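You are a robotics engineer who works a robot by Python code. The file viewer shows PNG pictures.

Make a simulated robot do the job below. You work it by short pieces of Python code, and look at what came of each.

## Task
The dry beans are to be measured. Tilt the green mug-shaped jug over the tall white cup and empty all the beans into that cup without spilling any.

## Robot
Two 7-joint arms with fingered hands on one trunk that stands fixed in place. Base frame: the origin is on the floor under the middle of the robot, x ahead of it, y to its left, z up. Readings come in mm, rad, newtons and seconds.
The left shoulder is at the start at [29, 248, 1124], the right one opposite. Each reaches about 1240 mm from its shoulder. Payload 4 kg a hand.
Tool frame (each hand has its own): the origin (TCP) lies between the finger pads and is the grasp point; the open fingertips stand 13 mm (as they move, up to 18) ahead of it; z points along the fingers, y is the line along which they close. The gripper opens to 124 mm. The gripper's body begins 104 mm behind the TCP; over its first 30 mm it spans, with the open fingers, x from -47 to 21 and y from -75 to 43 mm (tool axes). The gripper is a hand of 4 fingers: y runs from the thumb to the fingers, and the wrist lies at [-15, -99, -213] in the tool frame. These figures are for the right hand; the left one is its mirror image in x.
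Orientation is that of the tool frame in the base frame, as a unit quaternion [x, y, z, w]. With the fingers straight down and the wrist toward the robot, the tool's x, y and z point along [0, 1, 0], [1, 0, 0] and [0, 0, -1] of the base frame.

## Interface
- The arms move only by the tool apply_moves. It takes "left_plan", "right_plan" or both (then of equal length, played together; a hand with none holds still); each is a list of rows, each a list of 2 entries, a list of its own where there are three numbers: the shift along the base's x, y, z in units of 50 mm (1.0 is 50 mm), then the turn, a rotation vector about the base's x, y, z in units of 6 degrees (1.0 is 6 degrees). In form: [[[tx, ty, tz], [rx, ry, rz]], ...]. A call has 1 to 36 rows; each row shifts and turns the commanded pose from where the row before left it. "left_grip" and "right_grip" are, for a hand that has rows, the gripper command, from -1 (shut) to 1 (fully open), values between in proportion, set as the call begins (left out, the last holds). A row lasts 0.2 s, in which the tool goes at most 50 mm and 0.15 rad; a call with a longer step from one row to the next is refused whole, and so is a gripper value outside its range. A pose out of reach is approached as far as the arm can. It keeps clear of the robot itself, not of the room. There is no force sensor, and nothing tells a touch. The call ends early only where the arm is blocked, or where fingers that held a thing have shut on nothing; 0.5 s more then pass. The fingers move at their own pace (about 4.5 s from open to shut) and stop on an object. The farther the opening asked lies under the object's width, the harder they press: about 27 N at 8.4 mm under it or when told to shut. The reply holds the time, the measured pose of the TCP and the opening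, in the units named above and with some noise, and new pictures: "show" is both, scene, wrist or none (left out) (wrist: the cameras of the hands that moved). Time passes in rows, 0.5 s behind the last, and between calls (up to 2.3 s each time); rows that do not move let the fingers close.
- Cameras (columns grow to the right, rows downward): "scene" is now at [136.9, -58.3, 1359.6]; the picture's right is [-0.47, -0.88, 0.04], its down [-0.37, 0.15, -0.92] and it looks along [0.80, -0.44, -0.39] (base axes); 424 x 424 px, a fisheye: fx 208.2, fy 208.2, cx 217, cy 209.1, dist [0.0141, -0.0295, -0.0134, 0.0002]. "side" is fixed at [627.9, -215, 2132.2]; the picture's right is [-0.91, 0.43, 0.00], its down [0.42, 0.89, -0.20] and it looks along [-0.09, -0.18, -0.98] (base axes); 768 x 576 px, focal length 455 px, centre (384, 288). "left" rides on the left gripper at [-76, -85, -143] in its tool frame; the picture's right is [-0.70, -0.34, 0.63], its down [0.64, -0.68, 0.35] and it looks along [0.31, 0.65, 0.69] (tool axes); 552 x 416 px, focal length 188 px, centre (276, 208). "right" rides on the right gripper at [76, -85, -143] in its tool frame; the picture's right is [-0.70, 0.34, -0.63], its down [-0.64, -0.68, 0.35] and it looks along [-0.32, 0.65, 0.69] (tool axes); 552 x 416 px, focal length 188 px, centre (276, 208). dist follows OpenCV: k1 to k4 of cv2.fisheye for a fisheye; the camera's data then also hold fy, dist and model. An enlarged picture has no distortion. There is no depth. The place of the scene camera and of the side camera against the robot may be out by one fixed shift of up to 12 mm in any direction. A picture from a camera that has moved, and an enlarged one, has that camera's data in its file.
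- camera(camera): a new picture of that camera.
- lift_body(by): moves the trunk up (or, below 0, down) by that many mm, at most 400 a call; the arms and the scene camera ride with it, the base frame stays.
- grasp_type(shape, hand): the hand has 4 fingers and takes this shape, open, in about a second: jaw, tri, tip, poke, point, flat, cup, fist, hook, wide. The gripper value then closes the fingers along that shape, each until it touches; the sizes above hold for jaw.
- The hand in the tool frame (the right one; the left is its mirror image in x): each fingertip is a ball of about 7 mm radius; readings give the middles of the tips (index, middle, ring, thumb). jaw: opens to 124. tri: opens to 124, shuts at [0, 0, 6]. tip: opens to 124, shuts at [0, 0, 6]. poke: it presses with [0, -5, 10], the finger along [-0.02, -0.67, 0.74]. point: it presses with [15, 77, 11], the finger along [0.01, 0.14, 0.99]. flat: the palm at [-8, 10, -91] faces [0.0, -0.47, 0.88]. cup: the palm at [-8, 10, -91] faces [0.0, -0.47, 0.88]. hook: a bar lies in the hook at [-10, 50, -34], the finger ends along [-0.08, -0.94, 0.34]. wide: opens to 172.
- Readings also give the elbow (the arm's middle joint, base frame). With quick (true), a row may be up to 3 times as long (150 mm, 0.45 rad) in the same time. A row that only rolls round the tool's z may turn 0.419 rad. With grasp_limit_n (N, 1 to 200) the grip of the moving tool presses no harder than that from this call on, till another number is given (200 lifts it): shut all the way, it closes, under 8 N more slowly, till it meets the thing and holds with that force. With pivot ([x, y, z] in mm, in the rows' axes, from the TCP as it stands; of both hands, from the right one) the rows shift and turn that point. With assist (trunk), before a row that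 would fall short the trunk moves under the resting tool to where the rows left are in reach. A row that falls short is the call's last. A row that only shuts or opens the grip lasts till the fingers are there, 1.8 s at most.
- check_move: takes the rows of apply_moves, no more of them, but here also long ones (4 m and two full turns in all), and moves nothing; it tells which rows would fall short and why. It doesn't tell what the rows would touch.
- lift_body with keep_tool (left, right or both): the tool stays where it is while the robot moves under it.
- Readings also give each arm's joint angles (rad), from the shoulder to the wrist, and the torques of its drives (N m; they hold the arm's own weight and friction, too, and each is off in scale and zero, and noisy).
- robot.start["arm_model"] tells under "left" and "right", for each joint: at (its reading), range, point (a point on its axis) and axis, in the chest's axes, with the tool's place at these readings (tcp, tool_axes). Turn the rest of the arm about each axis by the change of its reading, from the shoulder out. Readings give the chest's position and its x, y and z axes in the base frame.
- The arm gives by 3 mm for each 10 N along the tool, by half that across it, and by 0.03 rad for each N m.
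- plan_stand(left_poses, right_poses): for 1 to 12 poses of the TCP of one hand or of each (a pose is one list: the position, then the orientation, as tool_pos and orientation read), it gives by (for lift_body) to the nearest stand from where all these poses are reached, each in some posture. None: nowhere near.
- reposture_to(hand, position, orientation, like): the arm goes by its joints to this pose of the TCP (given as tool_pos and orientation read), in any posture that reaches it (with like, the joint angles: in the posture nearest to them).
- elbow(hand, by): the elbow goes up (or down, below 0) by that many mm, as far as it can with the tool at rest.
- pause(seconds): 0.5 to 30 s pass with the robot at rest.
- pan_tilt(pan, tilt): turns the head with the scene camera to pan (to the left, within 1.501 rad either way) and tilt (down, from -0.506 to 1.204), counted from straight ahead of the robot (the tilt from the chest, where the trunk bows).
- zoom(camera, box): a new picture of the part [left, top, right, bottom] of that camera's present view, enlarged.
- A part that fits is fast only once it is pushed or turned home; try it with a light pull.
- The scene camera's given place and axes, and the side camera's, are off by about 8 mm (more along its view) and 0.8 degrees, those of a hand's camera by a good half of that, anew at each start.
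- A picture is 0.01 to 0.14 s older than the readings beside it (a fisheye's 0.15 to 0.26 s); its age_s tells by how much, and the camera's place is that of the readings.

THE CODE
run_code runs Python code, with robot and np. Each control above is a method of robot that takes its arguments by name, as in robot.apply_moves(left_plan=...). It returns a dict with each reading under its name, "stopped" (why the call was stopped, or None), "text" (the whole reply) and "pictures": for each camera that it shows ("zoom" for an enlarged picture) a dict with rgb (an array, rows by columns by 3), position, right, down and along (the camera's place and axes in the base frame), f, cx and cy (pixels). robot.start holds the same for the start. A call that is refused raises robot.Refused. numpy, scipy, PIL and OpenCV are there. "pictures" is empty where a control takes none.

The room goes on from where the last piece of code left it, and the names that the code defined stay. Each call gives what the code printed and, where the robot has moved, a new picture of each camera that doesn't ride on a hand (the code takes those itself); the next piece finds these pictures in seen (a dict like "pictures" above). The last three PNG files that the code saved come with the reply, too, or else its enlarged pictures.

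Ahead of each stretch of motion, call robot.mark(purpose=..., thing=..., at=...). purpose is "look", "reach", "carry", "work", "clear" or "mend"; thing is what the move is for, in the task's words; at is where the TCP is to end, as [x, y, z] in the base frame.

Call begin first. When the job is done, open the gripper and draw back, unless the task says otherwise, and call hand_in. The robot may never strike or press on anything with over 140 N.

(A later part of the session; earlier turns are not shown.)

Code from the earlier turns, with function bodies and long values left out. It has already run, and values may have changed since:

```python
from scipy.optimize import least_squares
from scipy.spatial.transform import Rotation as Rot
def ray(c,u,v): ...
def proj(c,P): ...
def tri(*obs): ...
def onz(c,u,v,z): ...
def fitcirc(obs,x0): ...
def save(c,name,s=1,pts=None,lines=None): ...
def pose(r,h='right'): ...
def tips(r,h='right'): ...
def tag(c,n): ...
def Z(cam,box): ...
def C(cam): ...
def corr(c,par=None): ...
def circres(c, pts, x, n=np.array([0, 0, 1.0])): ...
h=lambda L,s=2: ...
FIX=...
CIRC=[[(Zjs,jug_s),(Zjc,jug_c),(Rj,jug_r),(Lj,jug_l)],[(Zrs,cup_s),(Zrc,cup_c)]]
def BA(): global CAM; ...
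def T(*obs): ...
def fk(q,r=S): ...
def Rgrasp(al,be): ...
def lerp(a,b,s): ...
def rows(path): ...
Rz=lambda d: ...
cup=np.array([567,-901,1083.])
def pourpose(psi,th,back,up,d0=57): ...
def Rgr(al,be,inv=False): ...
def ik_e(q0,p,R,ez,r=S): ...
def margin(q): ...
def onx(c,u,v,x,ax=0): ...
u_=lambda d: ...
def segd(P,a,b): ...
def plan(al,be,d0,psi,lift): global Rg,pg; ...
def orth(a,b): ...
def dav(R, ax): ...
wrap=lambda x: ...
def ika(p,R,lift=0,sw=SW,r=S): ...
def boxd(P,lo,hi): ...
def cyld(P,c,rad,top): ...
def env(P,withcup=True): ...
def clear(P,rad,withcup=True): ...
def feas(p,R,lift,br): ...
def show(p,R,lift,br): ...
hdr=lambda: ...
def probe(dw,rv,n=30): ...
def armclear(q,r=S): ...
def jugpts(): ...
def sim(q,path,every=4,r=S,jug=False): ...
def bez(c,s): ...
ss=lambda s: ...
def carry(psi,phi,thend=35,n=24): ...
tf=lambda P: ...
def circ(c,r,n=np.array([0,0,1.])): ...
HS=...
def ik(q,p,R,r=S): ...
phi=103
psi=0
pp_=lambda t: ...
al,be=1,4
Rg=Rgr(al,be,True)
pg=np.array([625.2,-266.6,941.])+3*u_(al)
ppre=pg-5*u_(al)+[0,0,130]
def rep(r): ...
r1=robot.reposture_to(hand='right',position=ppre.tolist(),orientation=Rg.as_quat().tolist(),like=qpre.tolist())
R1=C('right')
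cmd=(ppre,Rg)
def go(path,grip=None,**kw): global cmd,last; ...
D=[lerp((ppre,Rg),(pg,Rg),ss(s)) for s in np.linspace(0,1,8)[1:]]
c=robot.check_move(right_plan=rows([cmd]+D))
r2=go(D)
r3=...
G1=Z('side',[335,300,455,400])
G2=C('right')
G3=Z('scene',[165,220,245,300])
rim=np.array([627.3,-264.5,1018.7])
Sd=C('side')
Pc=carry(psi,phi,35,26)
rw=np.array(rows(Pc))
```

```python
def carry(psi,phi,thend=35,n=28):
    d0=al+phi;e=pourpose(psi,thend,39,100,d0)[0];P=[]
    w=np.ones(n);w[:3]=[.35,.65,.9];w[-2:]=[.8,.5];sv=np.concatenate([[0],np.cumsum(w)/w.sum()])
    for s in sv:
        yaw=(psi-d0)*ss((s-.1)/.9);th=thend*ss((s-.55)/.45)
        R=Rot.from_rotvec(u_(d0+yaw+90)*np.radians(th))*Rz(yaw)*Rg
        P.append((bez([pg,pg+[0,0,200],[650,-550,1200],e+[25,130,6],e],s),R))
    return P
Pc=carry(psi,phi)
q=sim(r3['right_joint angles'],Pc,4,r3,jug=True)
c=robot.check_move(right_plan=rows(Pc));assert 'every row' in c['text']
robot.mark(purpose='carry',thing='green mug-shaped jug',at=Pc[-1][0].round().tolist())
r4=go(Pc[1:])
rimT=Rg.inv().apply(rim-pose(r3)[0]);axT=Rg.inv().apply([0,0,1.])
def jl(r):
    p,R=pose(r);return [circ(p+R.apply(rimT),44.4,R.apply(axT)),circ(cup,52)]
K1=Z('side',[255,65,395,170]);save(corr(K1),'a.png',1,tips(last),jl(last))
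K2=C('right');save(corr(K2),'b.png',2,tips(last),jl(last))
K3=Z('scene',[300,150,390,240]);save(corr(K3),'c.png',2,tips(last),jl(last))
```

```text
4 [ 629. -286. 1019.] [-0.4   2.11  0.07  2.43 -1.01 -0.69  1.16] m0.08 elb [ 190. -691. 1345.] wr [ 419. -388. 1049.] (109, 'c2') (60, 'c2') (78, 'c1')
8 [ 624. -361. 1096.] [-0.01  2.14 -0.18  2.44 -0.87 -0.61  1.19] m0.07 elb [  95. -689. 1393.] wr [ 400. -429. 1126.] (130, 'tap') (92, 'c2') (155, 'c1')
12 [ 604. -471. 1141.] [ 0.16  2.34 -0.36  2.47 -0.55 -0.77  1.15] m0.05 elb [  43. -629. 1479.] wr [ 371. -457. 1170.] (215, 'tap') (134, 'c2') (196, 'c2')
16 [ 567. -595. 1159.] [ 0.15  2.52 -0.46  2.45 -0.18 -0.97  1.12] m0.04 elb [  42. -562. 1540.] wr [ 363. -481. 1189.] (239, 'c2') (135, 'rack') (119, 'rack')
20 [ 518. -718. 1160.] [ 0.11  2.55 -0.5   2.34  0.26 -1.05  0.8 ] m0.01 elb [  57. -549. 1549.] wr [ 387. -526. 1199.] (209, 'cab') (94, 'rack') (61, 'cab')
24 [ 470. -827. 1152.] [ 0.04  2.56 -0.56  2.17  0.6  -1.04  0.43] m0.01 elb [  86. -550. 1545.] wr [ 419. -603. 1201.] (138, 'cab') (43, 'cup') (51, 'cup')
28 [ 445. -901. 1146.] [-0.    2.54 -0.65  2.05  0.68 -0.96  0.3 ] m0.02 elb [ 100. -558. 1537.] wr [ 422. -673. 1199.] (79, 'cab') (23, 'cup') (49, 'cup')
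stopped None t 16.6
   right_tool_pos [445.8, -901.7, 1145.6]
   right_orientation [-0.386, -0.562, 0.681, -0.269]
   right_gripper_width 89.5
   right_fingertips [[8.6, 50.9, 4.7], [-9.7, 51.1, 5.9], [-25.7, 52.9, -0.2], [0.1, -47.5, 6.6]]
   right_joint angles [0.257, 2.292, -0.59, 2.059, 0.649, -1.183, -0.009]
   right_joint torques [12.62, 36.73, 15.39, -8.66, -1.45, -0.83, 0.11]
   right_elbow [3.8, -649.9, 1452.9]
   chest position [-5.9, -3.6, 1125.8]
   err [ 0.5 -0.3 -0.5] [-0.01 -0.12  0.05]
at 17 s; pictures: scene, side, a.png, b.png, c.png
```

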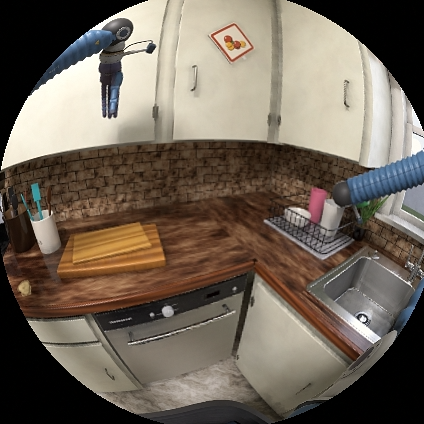

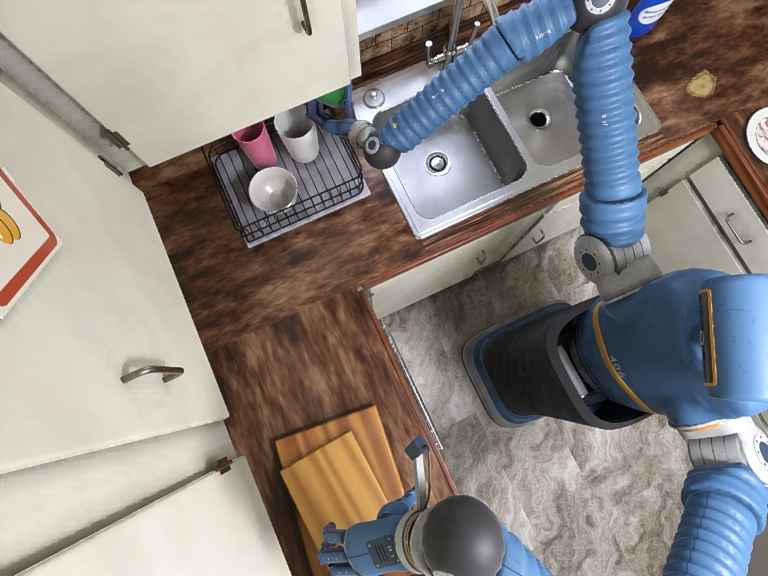

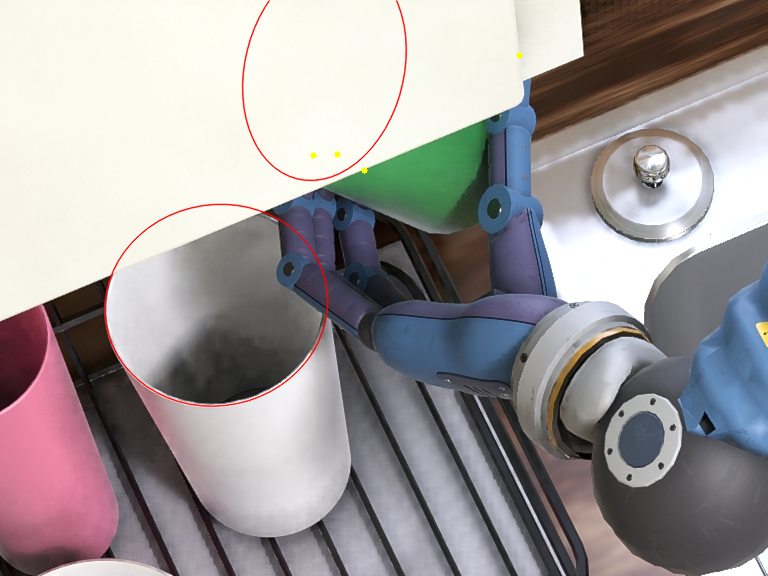

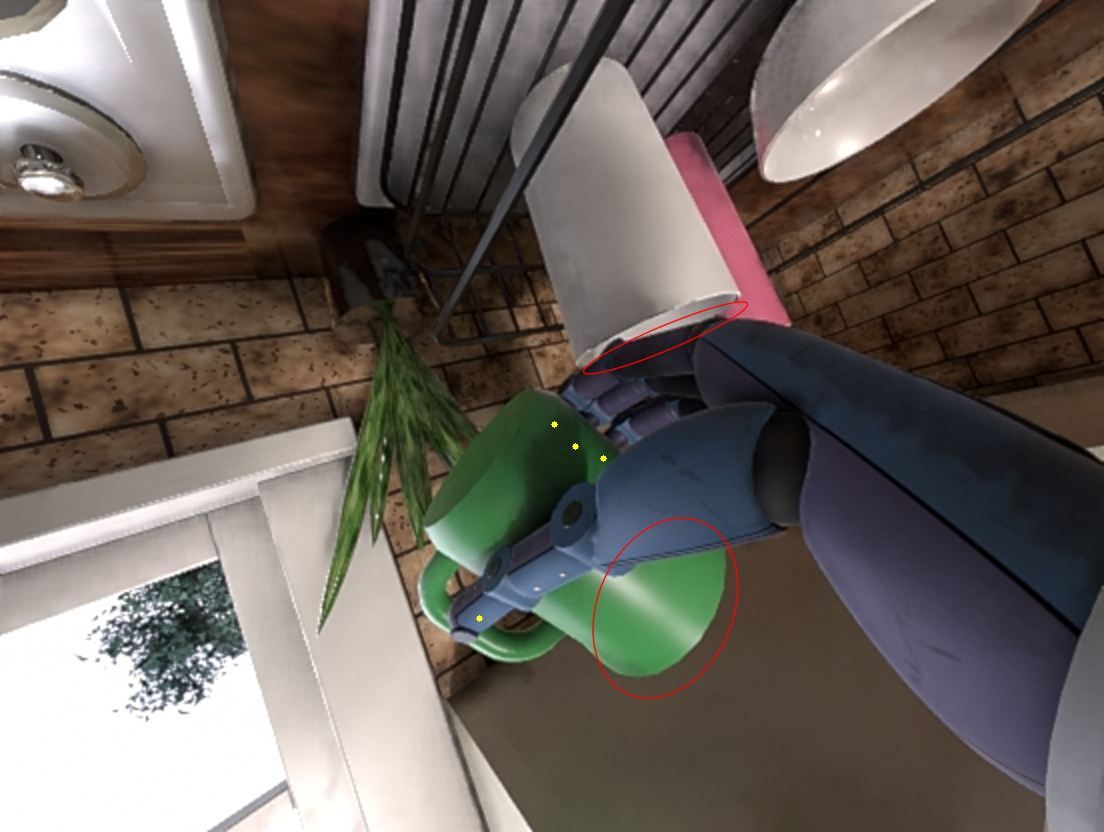

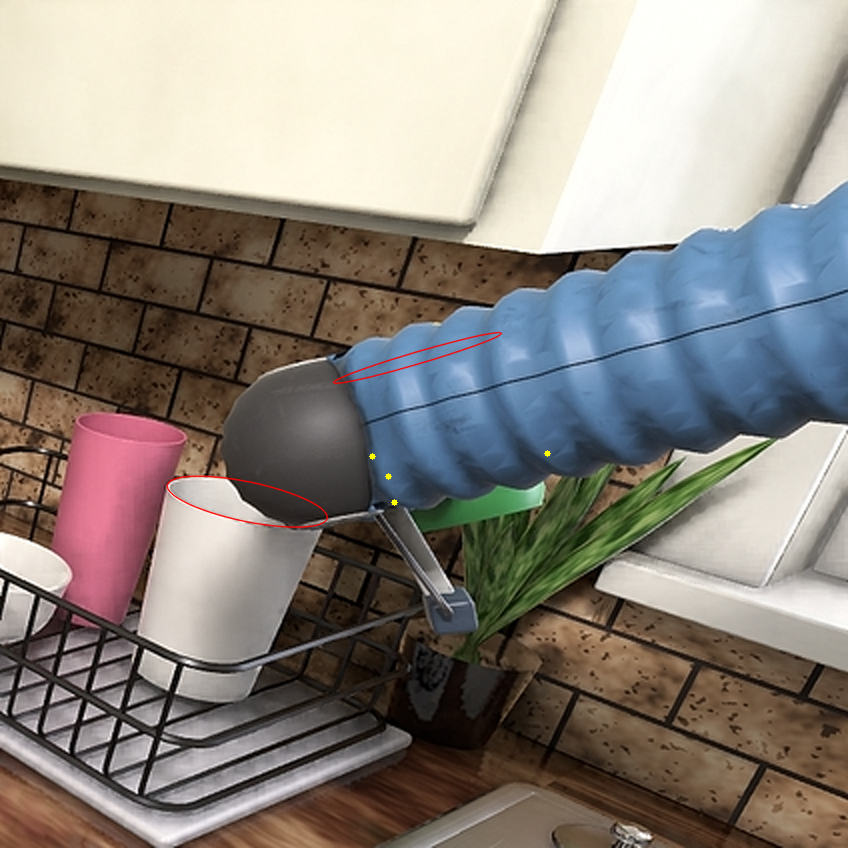

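```python
K4=Z('right',[190,185,400,350]);save(K4,'a.png',2)
K5=Z('right',[245,90,395,200]);save(K5,'b.png',2)
K6=Z('side',[265,92,335,168]);save(K6,'c.png',1)
```

```text
at 17 s; pictures: a.png, b.png, c.png
```

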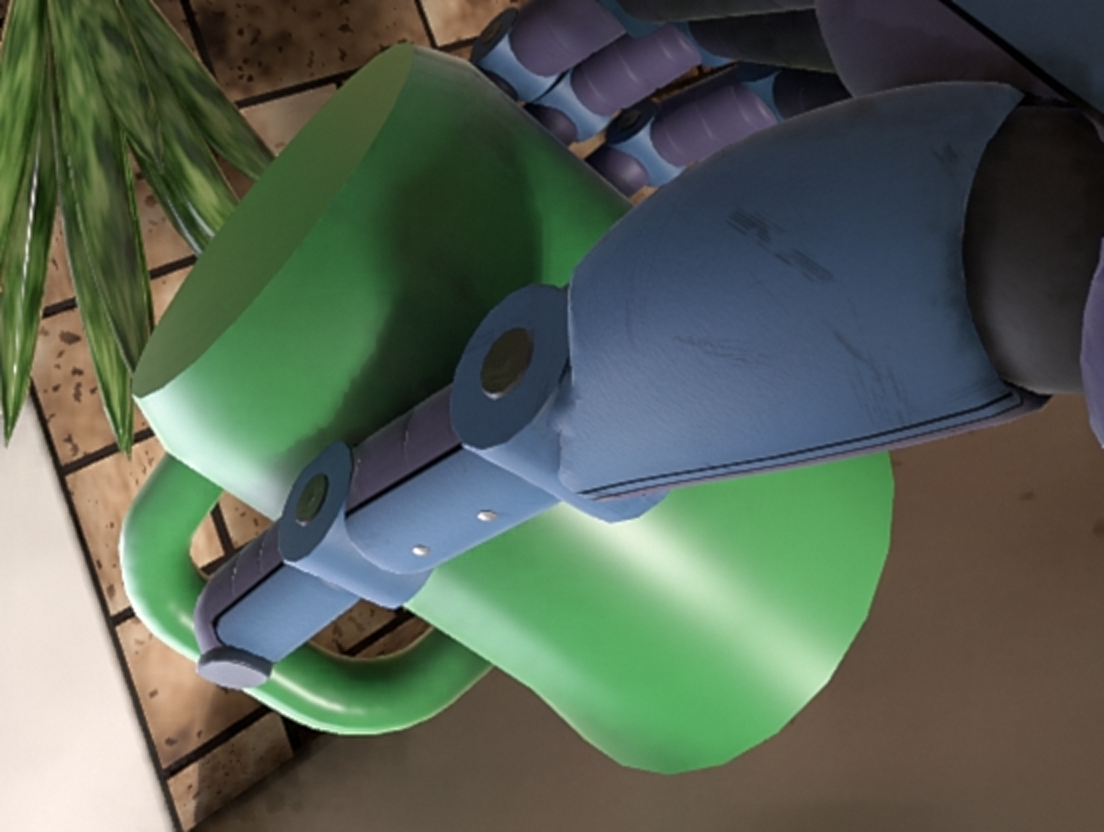

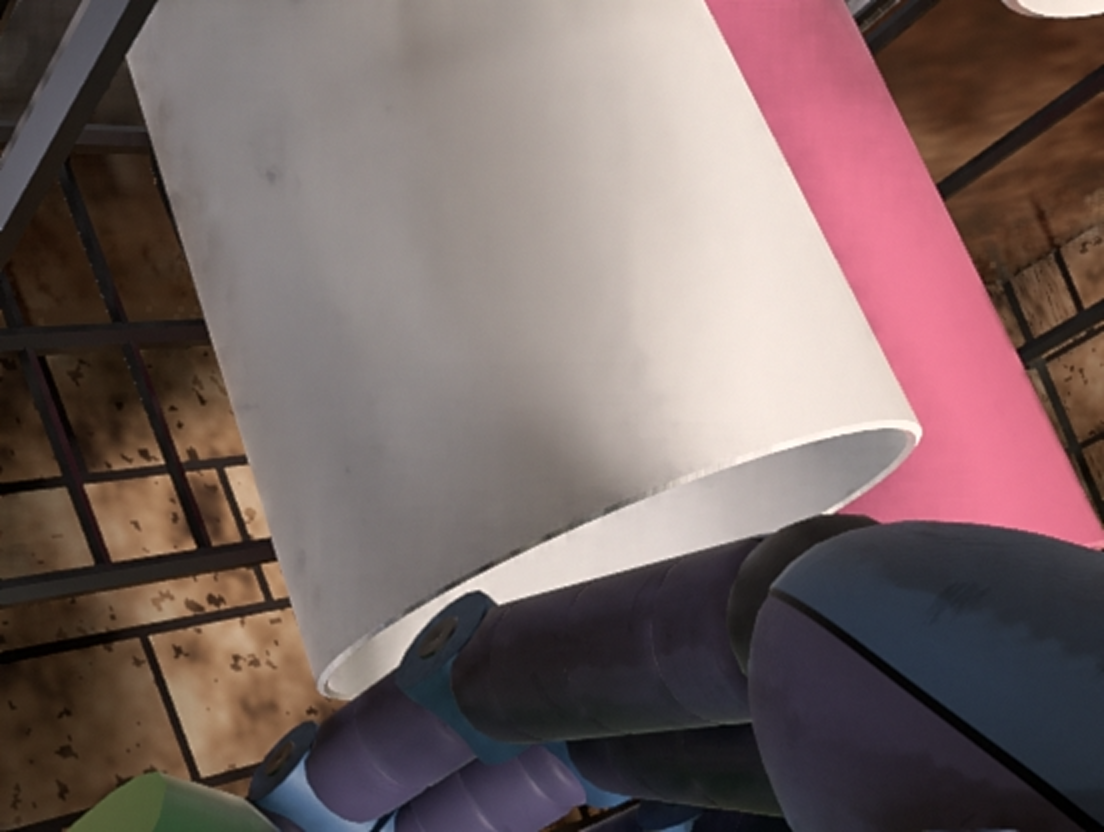

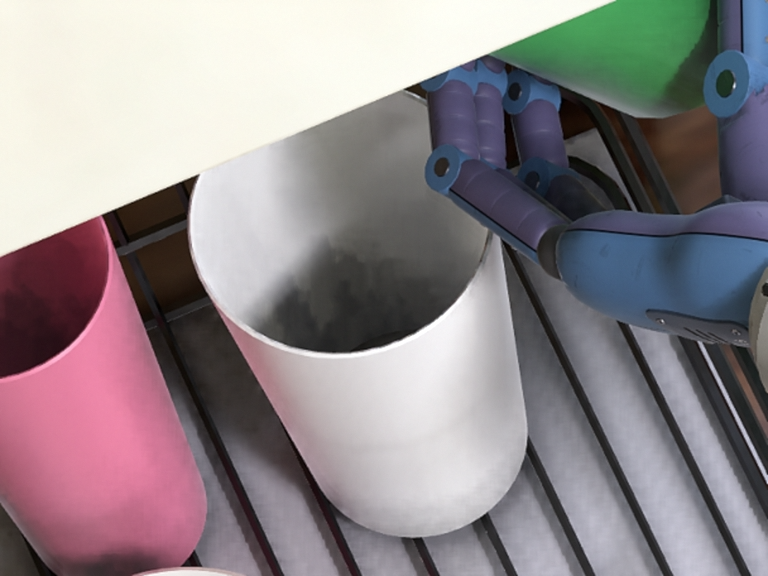

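```python
tmp=Z('right',[160,160,330,370]);G2o=dict(R1);G2o.update({k:tmp[k] for k in ('f','cx','cy')})
t1=tips(r1)
FIX+= [(G2o,690/2,158/2,t1[0]),(G2o,730/2,193/2,t1[1]),(G2o,778/2,221/2,t1[2])]*3+[(G1,211,174,t1[3]),(G3,596/2,128/2,t1[3])][:1]
CIRC[0].append((G2o,h([(574,76),(560,110),(500,195),(440,268),(370,356),(320,408),(299,421)])))
cup_r=h([(318,688),(340,657),(420,603),(520,549),(620,504),(720,465),(820,433),(880,421),(910,420),(922,433),(900,467),(850,503),(335,699)])
cup_s2=[(189,225),(200,175),(200,278),(235,325),(290,353),(340,358),(400,343),(450,308),(482,262),(407,91)]
CIRC[1]+=[(K5,cup_r),(K6,cup_s2)]
cs=BA()
p,R=pose(r4)
jr=h([(890,455),(894,490),(889,552),(868,616),(831,680),(783,731),(727,763),(672,773),(621,766)])
jb=h([(133,390),(150,340),(215,243),(270,168),(340,92),(395,45),(413,46),(405,85),(365,165),(300,250),(245,315),(190,367),(140,398)])
def fitjug(obs,x0=None,prior=None):
    # in tool frame: rim centre, axis tilt, height, base radius
    def un(x):
        n=Rot.from_rotvec([0,x[3],x[4]]).apply(axT0);return x[:3],n
    def res(x):
        c,n=un(x);o=[]
        for cam,r,kind,pts in obs:
            p,R=pose(r);cw=p+R.apply(c);nw=R.apply(n);cc=corr(cam)
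            if kind=='rim':o+=circres(cc,pts,np.r_[cw,cs[0][3]],nw)
            elif kind=='base':o+=circres(cc,pts,np.r_[cw-x[5]*nw,x[6]],nw)
            else:
                for u,v in pts:
                    oo,d=ray(cc,u,v);m=np.cross(d,nw);o.append(abs((cw-oo)@m)/np.linalg.norm(m)-42.3)
        return o+[(x[5]-112)/2]
    s=least_squares(res,np.r_[rimT,0,0,112,38]);print(s.x,np.round(s.fun,1));return un(s.x)
axT0=Rg.inv().apply([0,0,1.]);print(rimT,axT0)
rT,aT=fitjug([(K4,r4,'rim',jr),(K4,r4,'base',jb),(K4,r4,'side',h([(520,105),(620,192),(225,492),(430,622),(490,661)])),(K6,r4,'side',[(505,57),(560,85)])])
print(rT,aT,'axis at x=0',rT-aT*rT[0]/aT[0])
```

```text
{'side': array([ -6.13 ,  -0.733, -10.347,  -9.257,   5.26 ,  -4.9  ]), 'scene': array([-14.109,  -0.686, -16.994,  -1.768,   7.372,   1.422]), 'right': array([ 0.848,  0.314,  4.114, 10.251, -4.349,  6.33 ]), 'left': array([-2.645,  7.331,  6.258, -3.247, -3.823,  6.824])}
[[ 444.347 -699.254  916.56 ]
 [ 818.75  -697.104  918.396]
 [ 445.135 -997.467  914.009]
 [ 307.102 -974.243  931.331]
 [ 676.894 -160.148  945.805]
 [ 937.909 -188.987  944.178]
 [ 168.797 -772.972  737.77 ]
 [ 756.517 -131.628  967.624]]
[[ 621.872 -263.081 1023.026   44.263]
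 [ 563.104 -899.088 1078.586   51.933]] [1.833 1.071 0.72  0.166 1.945 1.448 0.825 0.316]
rms 0.8373454445804726 4.874437248657639
[-78.292   1.529  -7.152] [-0.998 -0.    -0.07 ]
[-75.691   4.349  -4.606   0.      0.007 111.798  38.016] [-0.  -0.  -0.  -0.1 -0.   0.1 -0.  -0.2  0.5  0.1  0.1 -0.5  0.  -0.   0.5 -0.1 -0.3  0.4  0.1  0.1 -0.2 -0.   0.  -0.   0.3 -0.3 -0.3 -0.5  0.6 -0.1]
[-75.691   4.349  -4.606] [-0.998 -0.007 -0.069] axis at x=0 [0.    4.889 0.656]
at 17 s; pictures: 082_zoom.png
```

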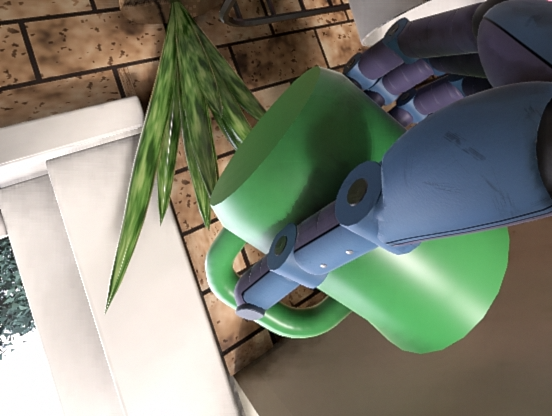

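```python
tt=np.linspace(0,2*np.pi,361)[:,None]
def circres(c,pts,x,n=np.array([0,0,1.])):
    e=np.cross(n,[0.3,1,0.1]);e/=np.linalg.norm(e);f=np.cross(n,e)
    P=x[:3]+x[3]*(np.cos(tt)*e+np.sin(tt)*f);U=proj(c,P);dep=(P-c['position'])@c['along']
    a=U[:-1];d=U[1:]-a;Q=np.array(pts,float)[:,None,:]-a
    t=np.clip((Q*d).sum(2)/(d*d).sum(1),0,1);E=Q-t[...,None]*d;D=np.linalg.norm(E,axis=2);i=D.argmin(1);k=np.arange(len(pts))
    sg=np.sign(E[k,i,0]*d[i,1]-E[k,i,1]*d[i,0])
    return list(sg*D[k,i]*dep[i]/c['f'])
C0=[[625,-266.6,1018.7,44.4],[565,-900,1079,52]]
cs=BA()
rT,aT=fitjug([(K4,r4,'rim',jr),(K4,r4,'base',jb),(K4,r4,'side',h([(520,105),(620,192),(225,492),(430,622),(490,661)])),(K6,r4,'side',[(505,57),(560,85)])])
print(rT,aT,'axis at x=0',rT-aT*rT[0]/aT[0])
p,R=pose(r4);tf=lambda P:R.inv().apply(P-p)
print('thumb MCP hub',tf(T((K6,727,83),(K4,507/2,362/2))[0]))
def ont(c,u,v,x):
    o,d=ray(corr(c),u,v);o=tf(o);d=R.inv().apply(d);return o+d*(x-o[0])/d[0]
for x in (-36,-39): print('ring PIP hub',ont(K6,441,167,x))
```

```text
{'side': array([-3.371, -0.419, -9.223, -8.413, -0.325, -1.581]), 'scene': array([-11.265,   0.505, -17.768,  -1.008,   4.502,  -1.06 ]), 'right': array([ 0.863, -0.251,  8.233,  8.022, -2.159,  4.966]), 'left': array([-1.789,  4.778,  8.835, -2.423, -3.36 ,  5.956])}
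[[  446.481  -702.647   914.71 ]
 [  822.285  -701.582   915.808]
 [  447.11  -1000.653   913.539]
 [  309.067  -976.415   931.298]
 [  680.712  -162.696   940.627]
 [  943.24   -191.478   939.124]
 [  169.91   -778.731   728.52 ]
 [  760.879  -133.919   962.517]]
[[ 625.229 -265.825 1019.022   44.404]
 [ 564.691 -901.689 1078.521   51.92 ]] [1.158 0.68  0.629 0.148 1.638 1.276 0.759 0.283]
rms 0.5199446336313949 2.614284695807781
[-77.444   7.307  -1.98   -0.002   0.009 111.997  38.111] [ 0.1  0.   0.  -0.1  0.   0.1 -0.1 -0.3  0.5  0.1  0.1 -0.5  0.  -0.   0.5 -0.1 -0.3  0.4  0.1  0.1 -0.2 -0.1  0.2  0.1  0.3 -0.2 -0.3 -0.8  0.4 -0. ]
[-77.444   7.307  -1.98 ] [-0.997 -0.009 -0.072] axis at x=0 [0.    7.975 3.598]
thumb MCP hub [ 10.918 -17.276 -46.008]
ring PIP hub [-36.     68.283 -52.39 ]
ring PIP hub [-39.     66.052 -54.469]
at 17 s; pictures: none, as the robot has not moved
```

```python
cup=np.array([565,-901.3,1078.6]);rimT=np.array([-77.3,3.8,-7.]);axT=aT
HS[:7]=[[8,51,5,8],[-26,53,0,8],[9,63,-14,10],[-29,65,-19,10],[9,64,-47,11],[-11,75,-47,11],[-32,67,-53,11]]
dT=orth(np.array([0,np.sin(np.radians(phi)),np.cos(np.radians(phi))]),axT)
def jugpts():
    e=np.cross(axT,dT)
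    return np.array([rimT-dz*axT+rr*(np.cos(a)*dT+np.sin(a)*e) for a in np.radians(np.arange(0,360,10)) for rr,dz in ((44.4,0),(42.3,12),(42.3,22),(42.3,32),(42.3,60),(42.3,100),(38,112))])
TH=[35,60,70,80,90,100,110,135];UP=[100,62,46,30,20,13,10,9];BK=[39,34,31,28,25,22,21,21]
def pp_(t):
    R=Rot.from_rotvec(u_(psi+90)*np.radians(t))*Rz(psi-al-phi)*Rg
    return cup-np.interp(t,TH,BK)*u_(psi)+[0,0,np.interp(t,TH,UP)]-R.apply(rimT+44.4*dT),R
q=sim(r4['right_joint angles'],[pp_(t) for t in np.arange(35,136,5)],1,r4,jug=True)
Pa=[pp_(t) for t in (38,42,47,52,57,61,65,68,71,73,75,76)]
c=robot.check_move(right_plan=rows([cmd]+Pa+[pp_(t) for t in range(80,136,5)]));print(c['text']);assert 'every row' in c['text']
robot.mark(purpose='work',thing='pour the beans from the green jug into the tall white cup',at=pp_(125)[0].round().tolist())
r5=go(Pa)
def look():
    global K1,K2,K3
    K1=Z('side',[255,75,365,168]);save(corr(K1),'a.png',1,None,jl(last))
    K2=C('right');save(corr(K2),'b.png',2,None,jl(last))
    K3=Z('scene',[300,160,380,240]);save(corr(K3),'c.png',2,None,jl(last))
look()
```

```text
1 [ 440. -902. 1142.] [ 0.22  2.3  -0.59  2.05  0.68 -1.17 -0.07] m0.26 elb [  18. -648. 1458.] wr [ 421. -673. 1197.] (77, 'cab') (11, 'cup') (51, 'rack')
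2 [ 439. -902. 1143.] [ 0.19  2.33 -0.59  2.04  0.73 -1.16 -0.14] m0.24 elb [  28. -640. 1468.] wr [ 425. -673. 1198.] (76, 'cab') (8, 'cup') (50, 'rack')
3 [ 438. -902. 1143.] [ 0.16  2.35 -0.58  2.04  0.78 -1.15 -0.22] m0.21 elb [  38. -631. 1477.] wr [ 430. -673. 1199.] (75, 'cab') (8, 'cup') (51, 'cup')
4 [ 438. -902. 1143.] [ 0.12  2.37 -0.57  2.03  0.83 -1.14 -0.29] m0.19 elb [  50. -623. 1485.] wr [ 435. -673. 1200.] (74, 'cab') (10, 'cup') (49, 'cup')
5 [ 439. -902. 1144.] [ 0.09  2.4  -0.56  2.02  0.88 -1.14 -0.36] m0.17 elb [  63. -615. 1493.] wr [ 441. -673. 1201.] (73, 'cab') (10, 'cup') (48, 'cup')
6 [ 441. -902. 1144.] [ 0.05  2.42 -0.56  2.    0.93 -1.13 -0.44] m0.15 elb [  76. -607. 1499.] wr [ 448. -673. 1201.] (72, 'cab') (8, 'cup') (43, 'cup')
7 [ 444. -902. 1143.] [ 0.02  2.44 -0.55  1.99  0.98 -1.13 -0.52] m0.13 elb [  90. -599. 1505.] wr [ 455. -673. 1200.] (72, 'cab') (7, 'cup') (38, 'cup')
8 [ 448. -902. 1143.] [-0.02  2.46 -0.54  1.98  1.02 -1.14 -0.59] m0.11 elb [ 105. -592. 1509.] wr [ 464. -673. 1198.] (73, 'cab') (8, 'cup') (33, 'cup')
9 [ 452. -902. 1143.] [-0.06  2.47 -0.53  1.96  1.07 -1.14 -0.67] m0.09 elb [ 120. -584. 1512.] wr [ 473. -673. 1196.] (74, 'cab') (10, 'cup') (27, 'cup')
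10 [ 457. -902. 1145.] [-0.09  2.49 -0.52  1.94  1.11 -1.15 -0.75] m0.07 elb [ 135. -576. 1515.] wr [ 482. -673. 1196.] (75, 'cab') (11, 'cup') (25, 'cup')
11 [ 462. -902. 1147.] [-0.12  2.51 -0.51  1.93  1.15 -1.16 -0.84] m0.05 elb [ 149. -569. 1517.] wr [ 492. -673. 1196.] (76, 'cab') (11, 'cup') (20, 'cup')
12 [ 468. -902. 1150.] [-0.16  2.53 -0.5   1.91  1.2  -1.17 -0.92] m0.04 elb [ 163. -561. 1519.] wr [ 502. -673. 1196.] (77, 'cab') (11, 'cup') (16, 'cup')
13 [ 475. -902. 1153.] [-0.19  2.55 -0.49  1.89  1.24 -1.18 -1.01] m0.02 elb [ 177. -554. 1520.] wr [ 513. -673. 1196.] (78, 'cab') (10, 'cup') (13, 'cup')
14 [ 481. -902. 1157.] [-0.21  2.56 -0.48  1.87  1.27 -1.21 -1.1 ] m0.01 elb [ 187. -550. 1519.] wr [ 522. -673. 1197.] (79, 'cab') (11, 'cup') (12, 'cup')
15 [ 487. -902. 1161.] [-0.23  2.56 -0.47  1.85  1.29 -1.24 -1.19] m0.01 elb [ 194. -549. 1516.] wr [ 532. -673. 1197.] (79, 'cab') (12, 'cup') (10, 'cup')
16 [ 494. -902. 1165.] [-0.24  2.56 -0.45  1.83  1.3  -1.28 -1.28] m0.01 elb [ 201. -549. 1514.] wr [ 542. -673. 1197.] (79, 'cab') (14, 'cup') (10, 'cup')
17 [ 501. -902. 1169.] [-0.26  2.56 -0.44  1.81  1.32 -1.32 -1.36] m0.01 elb [ 208. -549. 1511.] wr [ 551. -673. 1197.] (80, 'cab') (16, 'cup') (10, 'cup')
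18 [ 508. -902. 1172.] [-0.28  2.56 -0.42  1.79  1.32 -1.35 -1.45] m0.01 elb [ 216. -548. 1508.] wr [ 560. -673. 1195.] (80, 'cab') (18, 'cup') (9, 'cup')
19 [ 515. -902. 1175.] [-0.3   2.56 -0.41  1.77  1.33 -1.39 -1.53] m0.01 elb [ 224. -548. 1504.] wr [ 570. -673. 1193.] (81, 'cab') (20, 'cup') (9, 'cup')
20 [ 523. -902. 1177.] [-0.32  2.56 -0.4   1.75  1.33 -1.42 -1.61] m0.01 elb [ 232. -547. 1500.] wr [ 579. -673. 1191.] (82, 'cab') (22, 'cup') (9, 'cup')
every row is in reach
right fingertips at the last pose, as now bent (base frame): [[483.0, -918.0, 1148.0], [495.0, -920.0, 1137.0], [505.0, -916.0, 1123.0], [557.0, -898.0, 1212.0]]
stopped None t 19.5
   right_tool_pos [448.0, -901.9, 1143.5]
   right_orientation [-0.121, -0.621, 0.773, -0.054]
   right_gripper_width 89.6
   right_fingertips [[8.4, 51.7, 4.9], [-8.6, 52.0, 6.3], [-25.9, 53.5, 0.7], [0.1, -47.5, 6.6]]
   right_joint angles [0.115, 2.3, -0.487, 1.984, 0.953, -1.312, -0.73]
   right_joint torques [16.14, 38.08, 14.74, -7.75, -1.42, -0.91, -0.11]
   right_elbow [51.8, -645.7, 1460.0]
   chest position [-5.6, -3.8, 1125.8]
   err [-0.4  0.1  0.3] [0.07 0.15 0.09]
at 21 s; pictures: scene, side, a.png, b.png, c.png
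```

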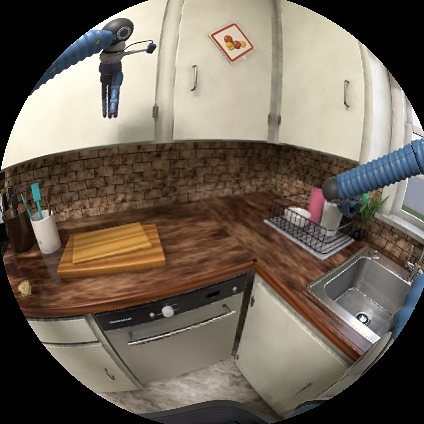

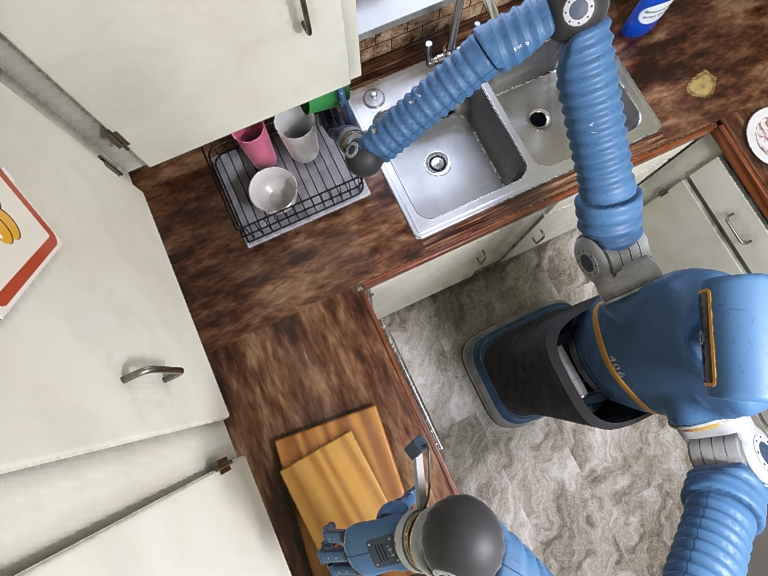

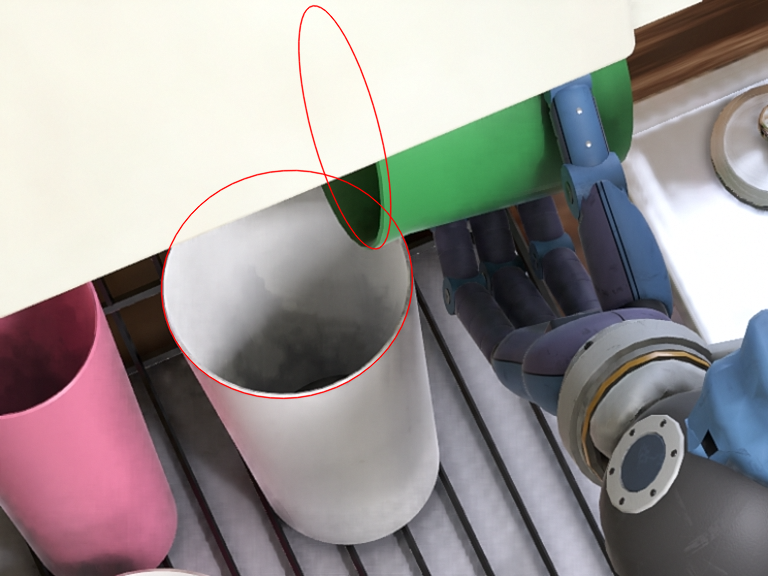

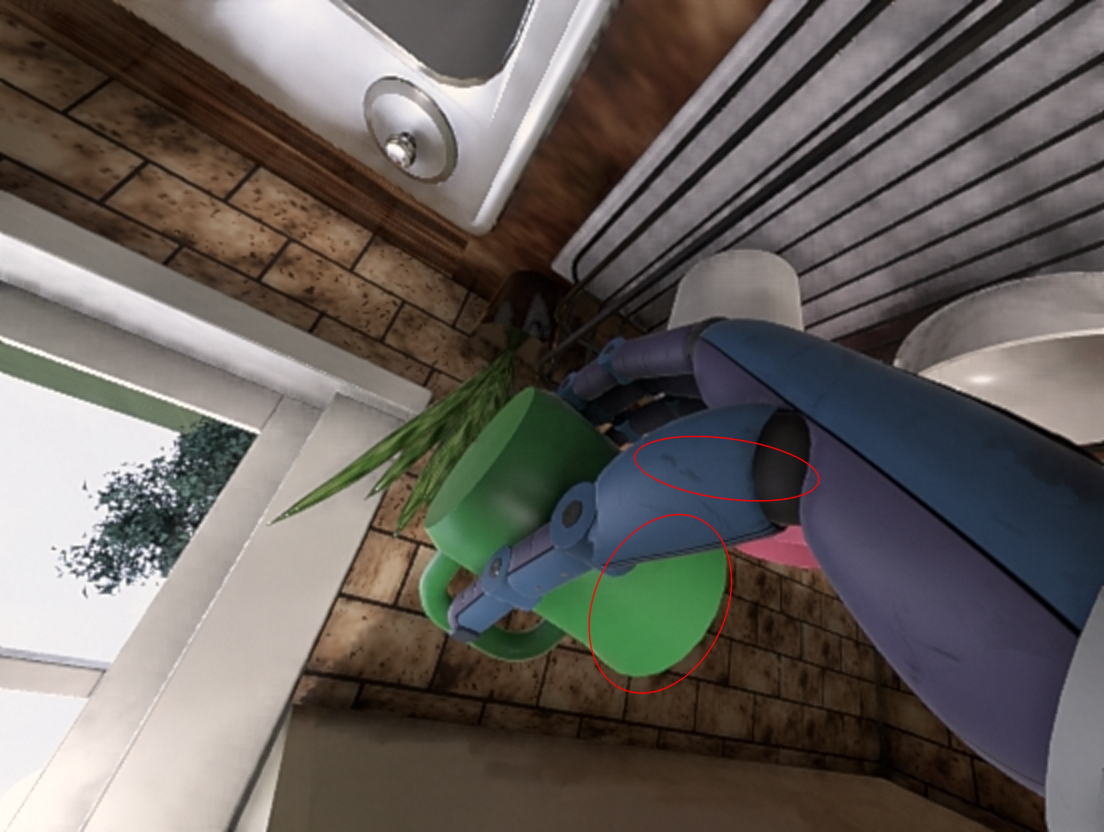

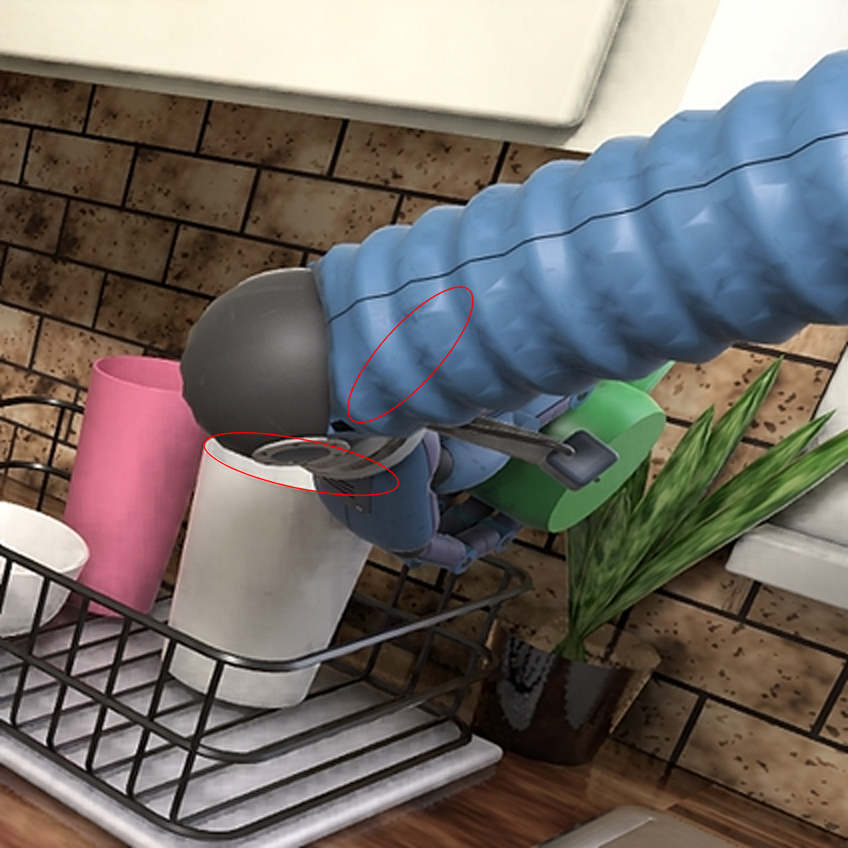

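```python
BK=[39,34,31,27,23,21,20,20]
r6=go([pp_(t) for t in np.linspace(76,108,37)[1:]])
look()
```

```text
stopped None t 31.6
   right_tool_pos [486.9, -903.2, 1159.4]
   right_orientation [0.096, -0.612, 0.776, 0.12]
   right_gripper_width 89.7
   right_fingertips [[8.4, 51.7, 4.9], [-8.9, 52.7, 4.9], [-25.9, 53.5, 0.7], [0.1, -47.5, 6.6]]
   right_joint angles [-0.056, 2.3, -0.337, 1.864, 1.1, -1.517, -1.272]
   right_joint torques [21.0, 36.87, 14.02, -9.07, -1.24, -1.09, 0.1]
   right_elbow [113.0, -645.2, 1451.0]
   chest position [-6.1, -4.3, 1125.2]
   err [ 1.3 -1.2  0. ] [ 0.13  0.14 -0.09]
at 34 s; pictures: scene, side, a.png, b.png, c.png
```

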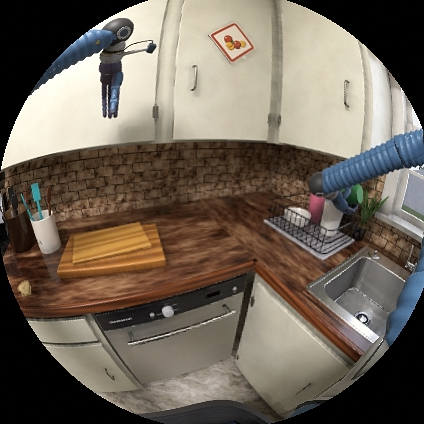

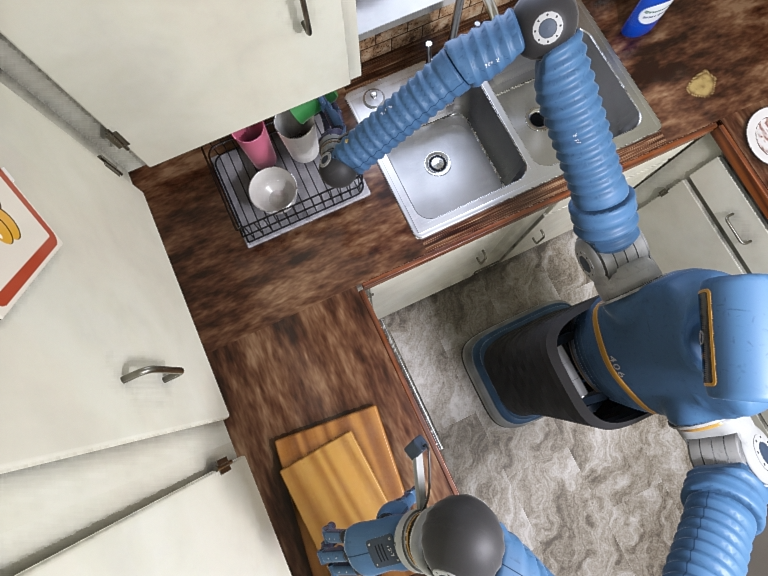

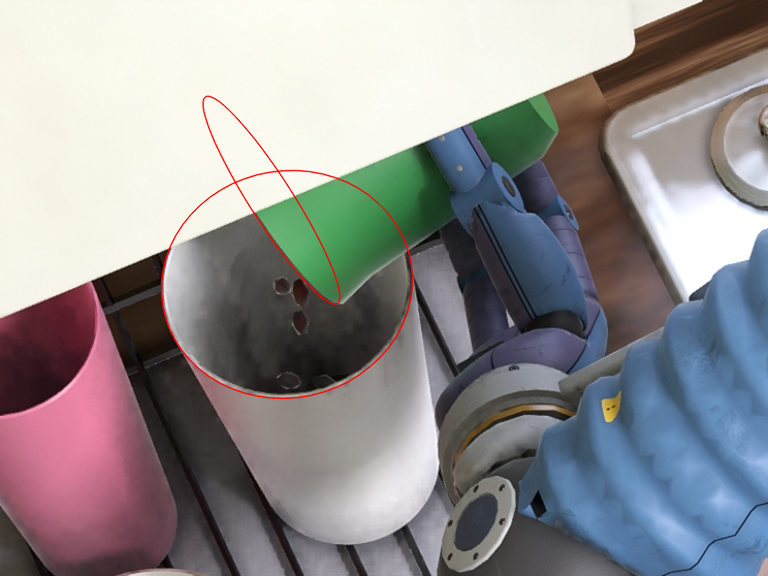

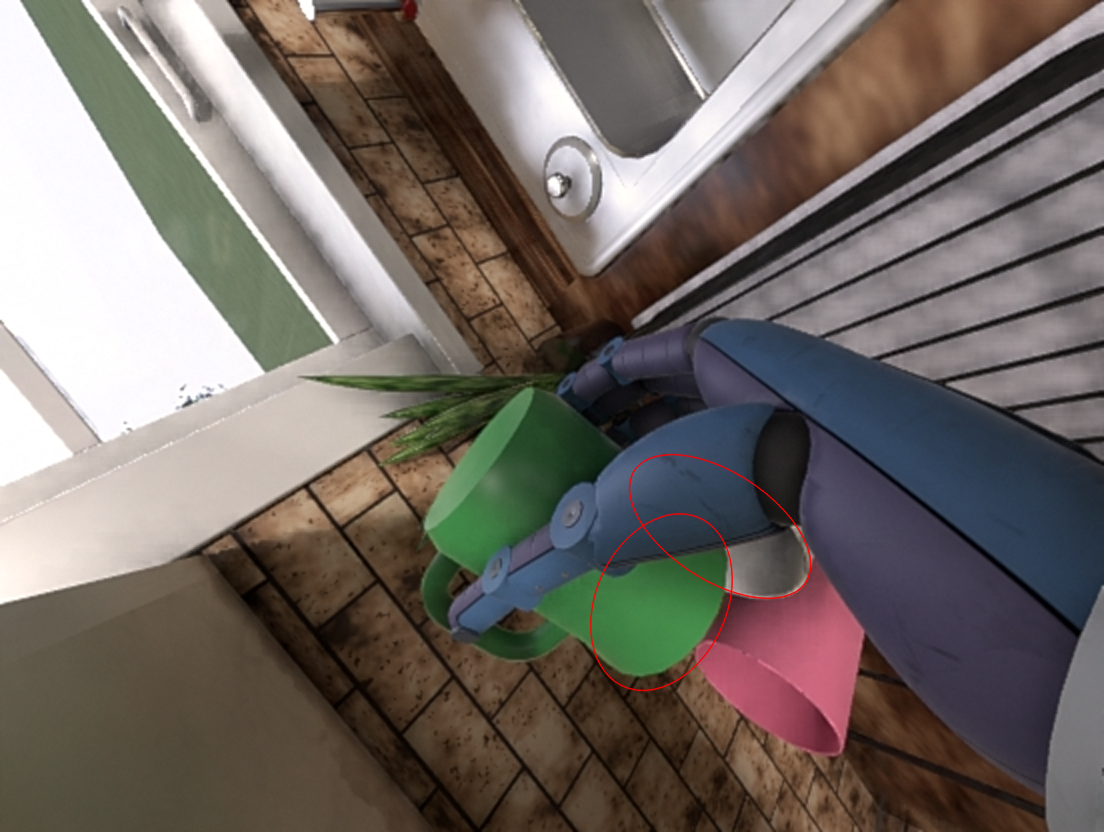

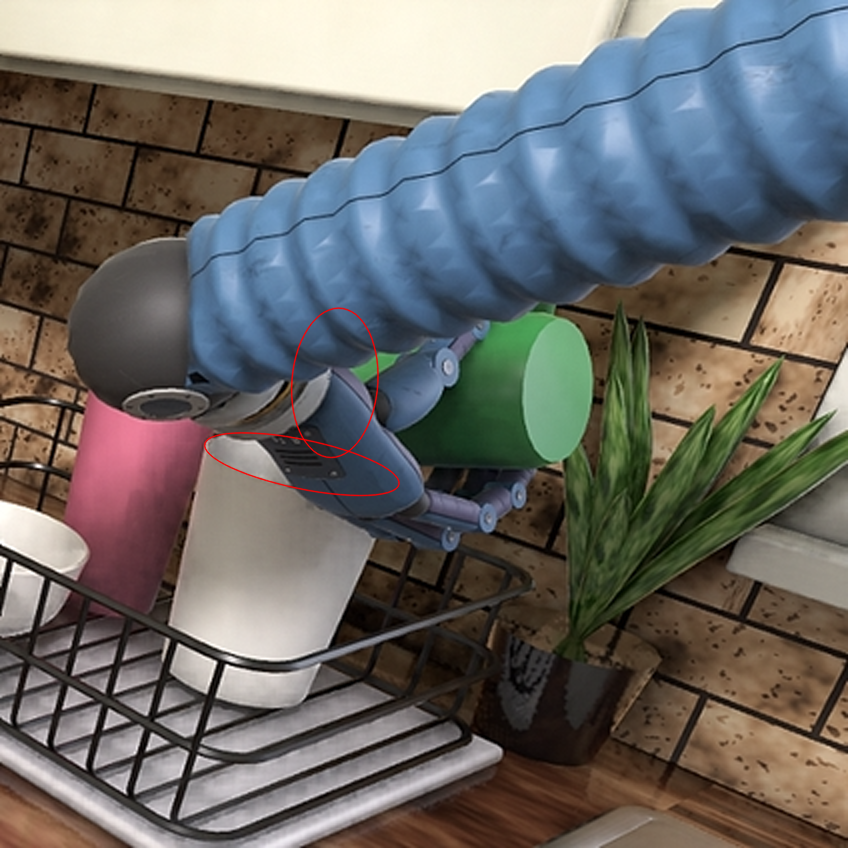

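```python
ts=list(np.linspace(108,126,23)[1:])+[127.2,128.6,130,131.5,133,134.5,136,137.5,139,140]
Pb=[pp_(t) for t in ts]
q=sim(last['right_joint angles'],Pb,6,last,jug=True)
p,R=Pb[-1];print('cab',(env(p+R.apply(HS[:,:3]))['cab']-HS[:,3]).min(),env(p+R.apply(jugpts()))['cab'].min())
c=robot.check_move(right_plan=rows([cmd]+Pb));assert 'every row' in c['text'],c['text']
r7=go(Pb+[Pb[-1]]*3)
look()
```

```text
6 [ 493. -902. 1164.] [-0.11  2.32 -0.32  1.83  1.12 -1.53 -1.35] m0.25 elb [ 134. -638. 1454.] wr [ 540. -673. 1197.] (64, 'cab') (13, 'cup') (10, 'cup')
12 [ 500. -902. 1168.] [-0.15  2.34 -0.31  1.81  1.15 -1.55 -1.43] m0.23 elb [ 147. -631. 1458.] wr [ 549. -673. 1197.] (66, 'cab') (15, 'cup') (10, 'cup')
18 [ 507. -902. 1172.] [-0.18  2.36 -0.3   1.79  1.17 -1.56 -1.5 ] m0.21 elb [ 161. -623. 1462.] wr [ 559. -673. 1196.] (68, 'cab') (17, 'cup') (9, 'cup')
24 [ 516. -902. 1175.] [-0.22  2.39 -0.29  1.77  1.19 -1.58 -1.59] m0.18 elb [ 178. -613. 1465.] wr [ 571. -673. 1193.] (71, 'cab') (19, 'cup') (9, 'cup')
30 [ 530. -902. 1178.] [-0.28  2.42 -0.29  1.73  1.21 -1.6  -1.72] m0.14 elb [ 203. -599. 1468.] wr [ 587. -673. 1188.] (75, 'cab') (22, 'cup') (9, 'cup')
31 [ 532. -902. 1178.] [-0.29  2.43 -0.29  1.73  1.22 -1.6  -1.74] m0.14 elb [ 206. -598. 1469.] wr [ 589. -673. 1187.] (75, 'cab') (23, 'cup') (9, 'cup')
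cab 36.43877009348673 66.71239721383654
stopped None t 43.5
   right_tool_pos [531.7, -902.4, 1177.4]
   right_orientation [0.306, -0.557, 0.718, 0.285]
   right_gripper_width 89.6
   right_fingertips [[8.0, 51.2, 4.9], [-8.9, 52.7, 4.9], [-25.9, 53.5, 0.7], [0.1, -47.5, 6.6]]
   right_joint angles [-0.251, 2.386, -0.262, 1.742, 1.182, -1.655, -1.761]
   right_joint torques [26.06, 32.34, 11.63, -9.52, -0.92, -1.04, 0.03]
   right_elbow [186.9, -609.6, 1464.5]
   chest position [-7.0, -3.8, 1124.8]
   err [-0.3 -0.4 -1.1] [ 0.27  0.18 -0.34]
at 44 s; pictures: scene, side, a.png, b.png, c.png
```

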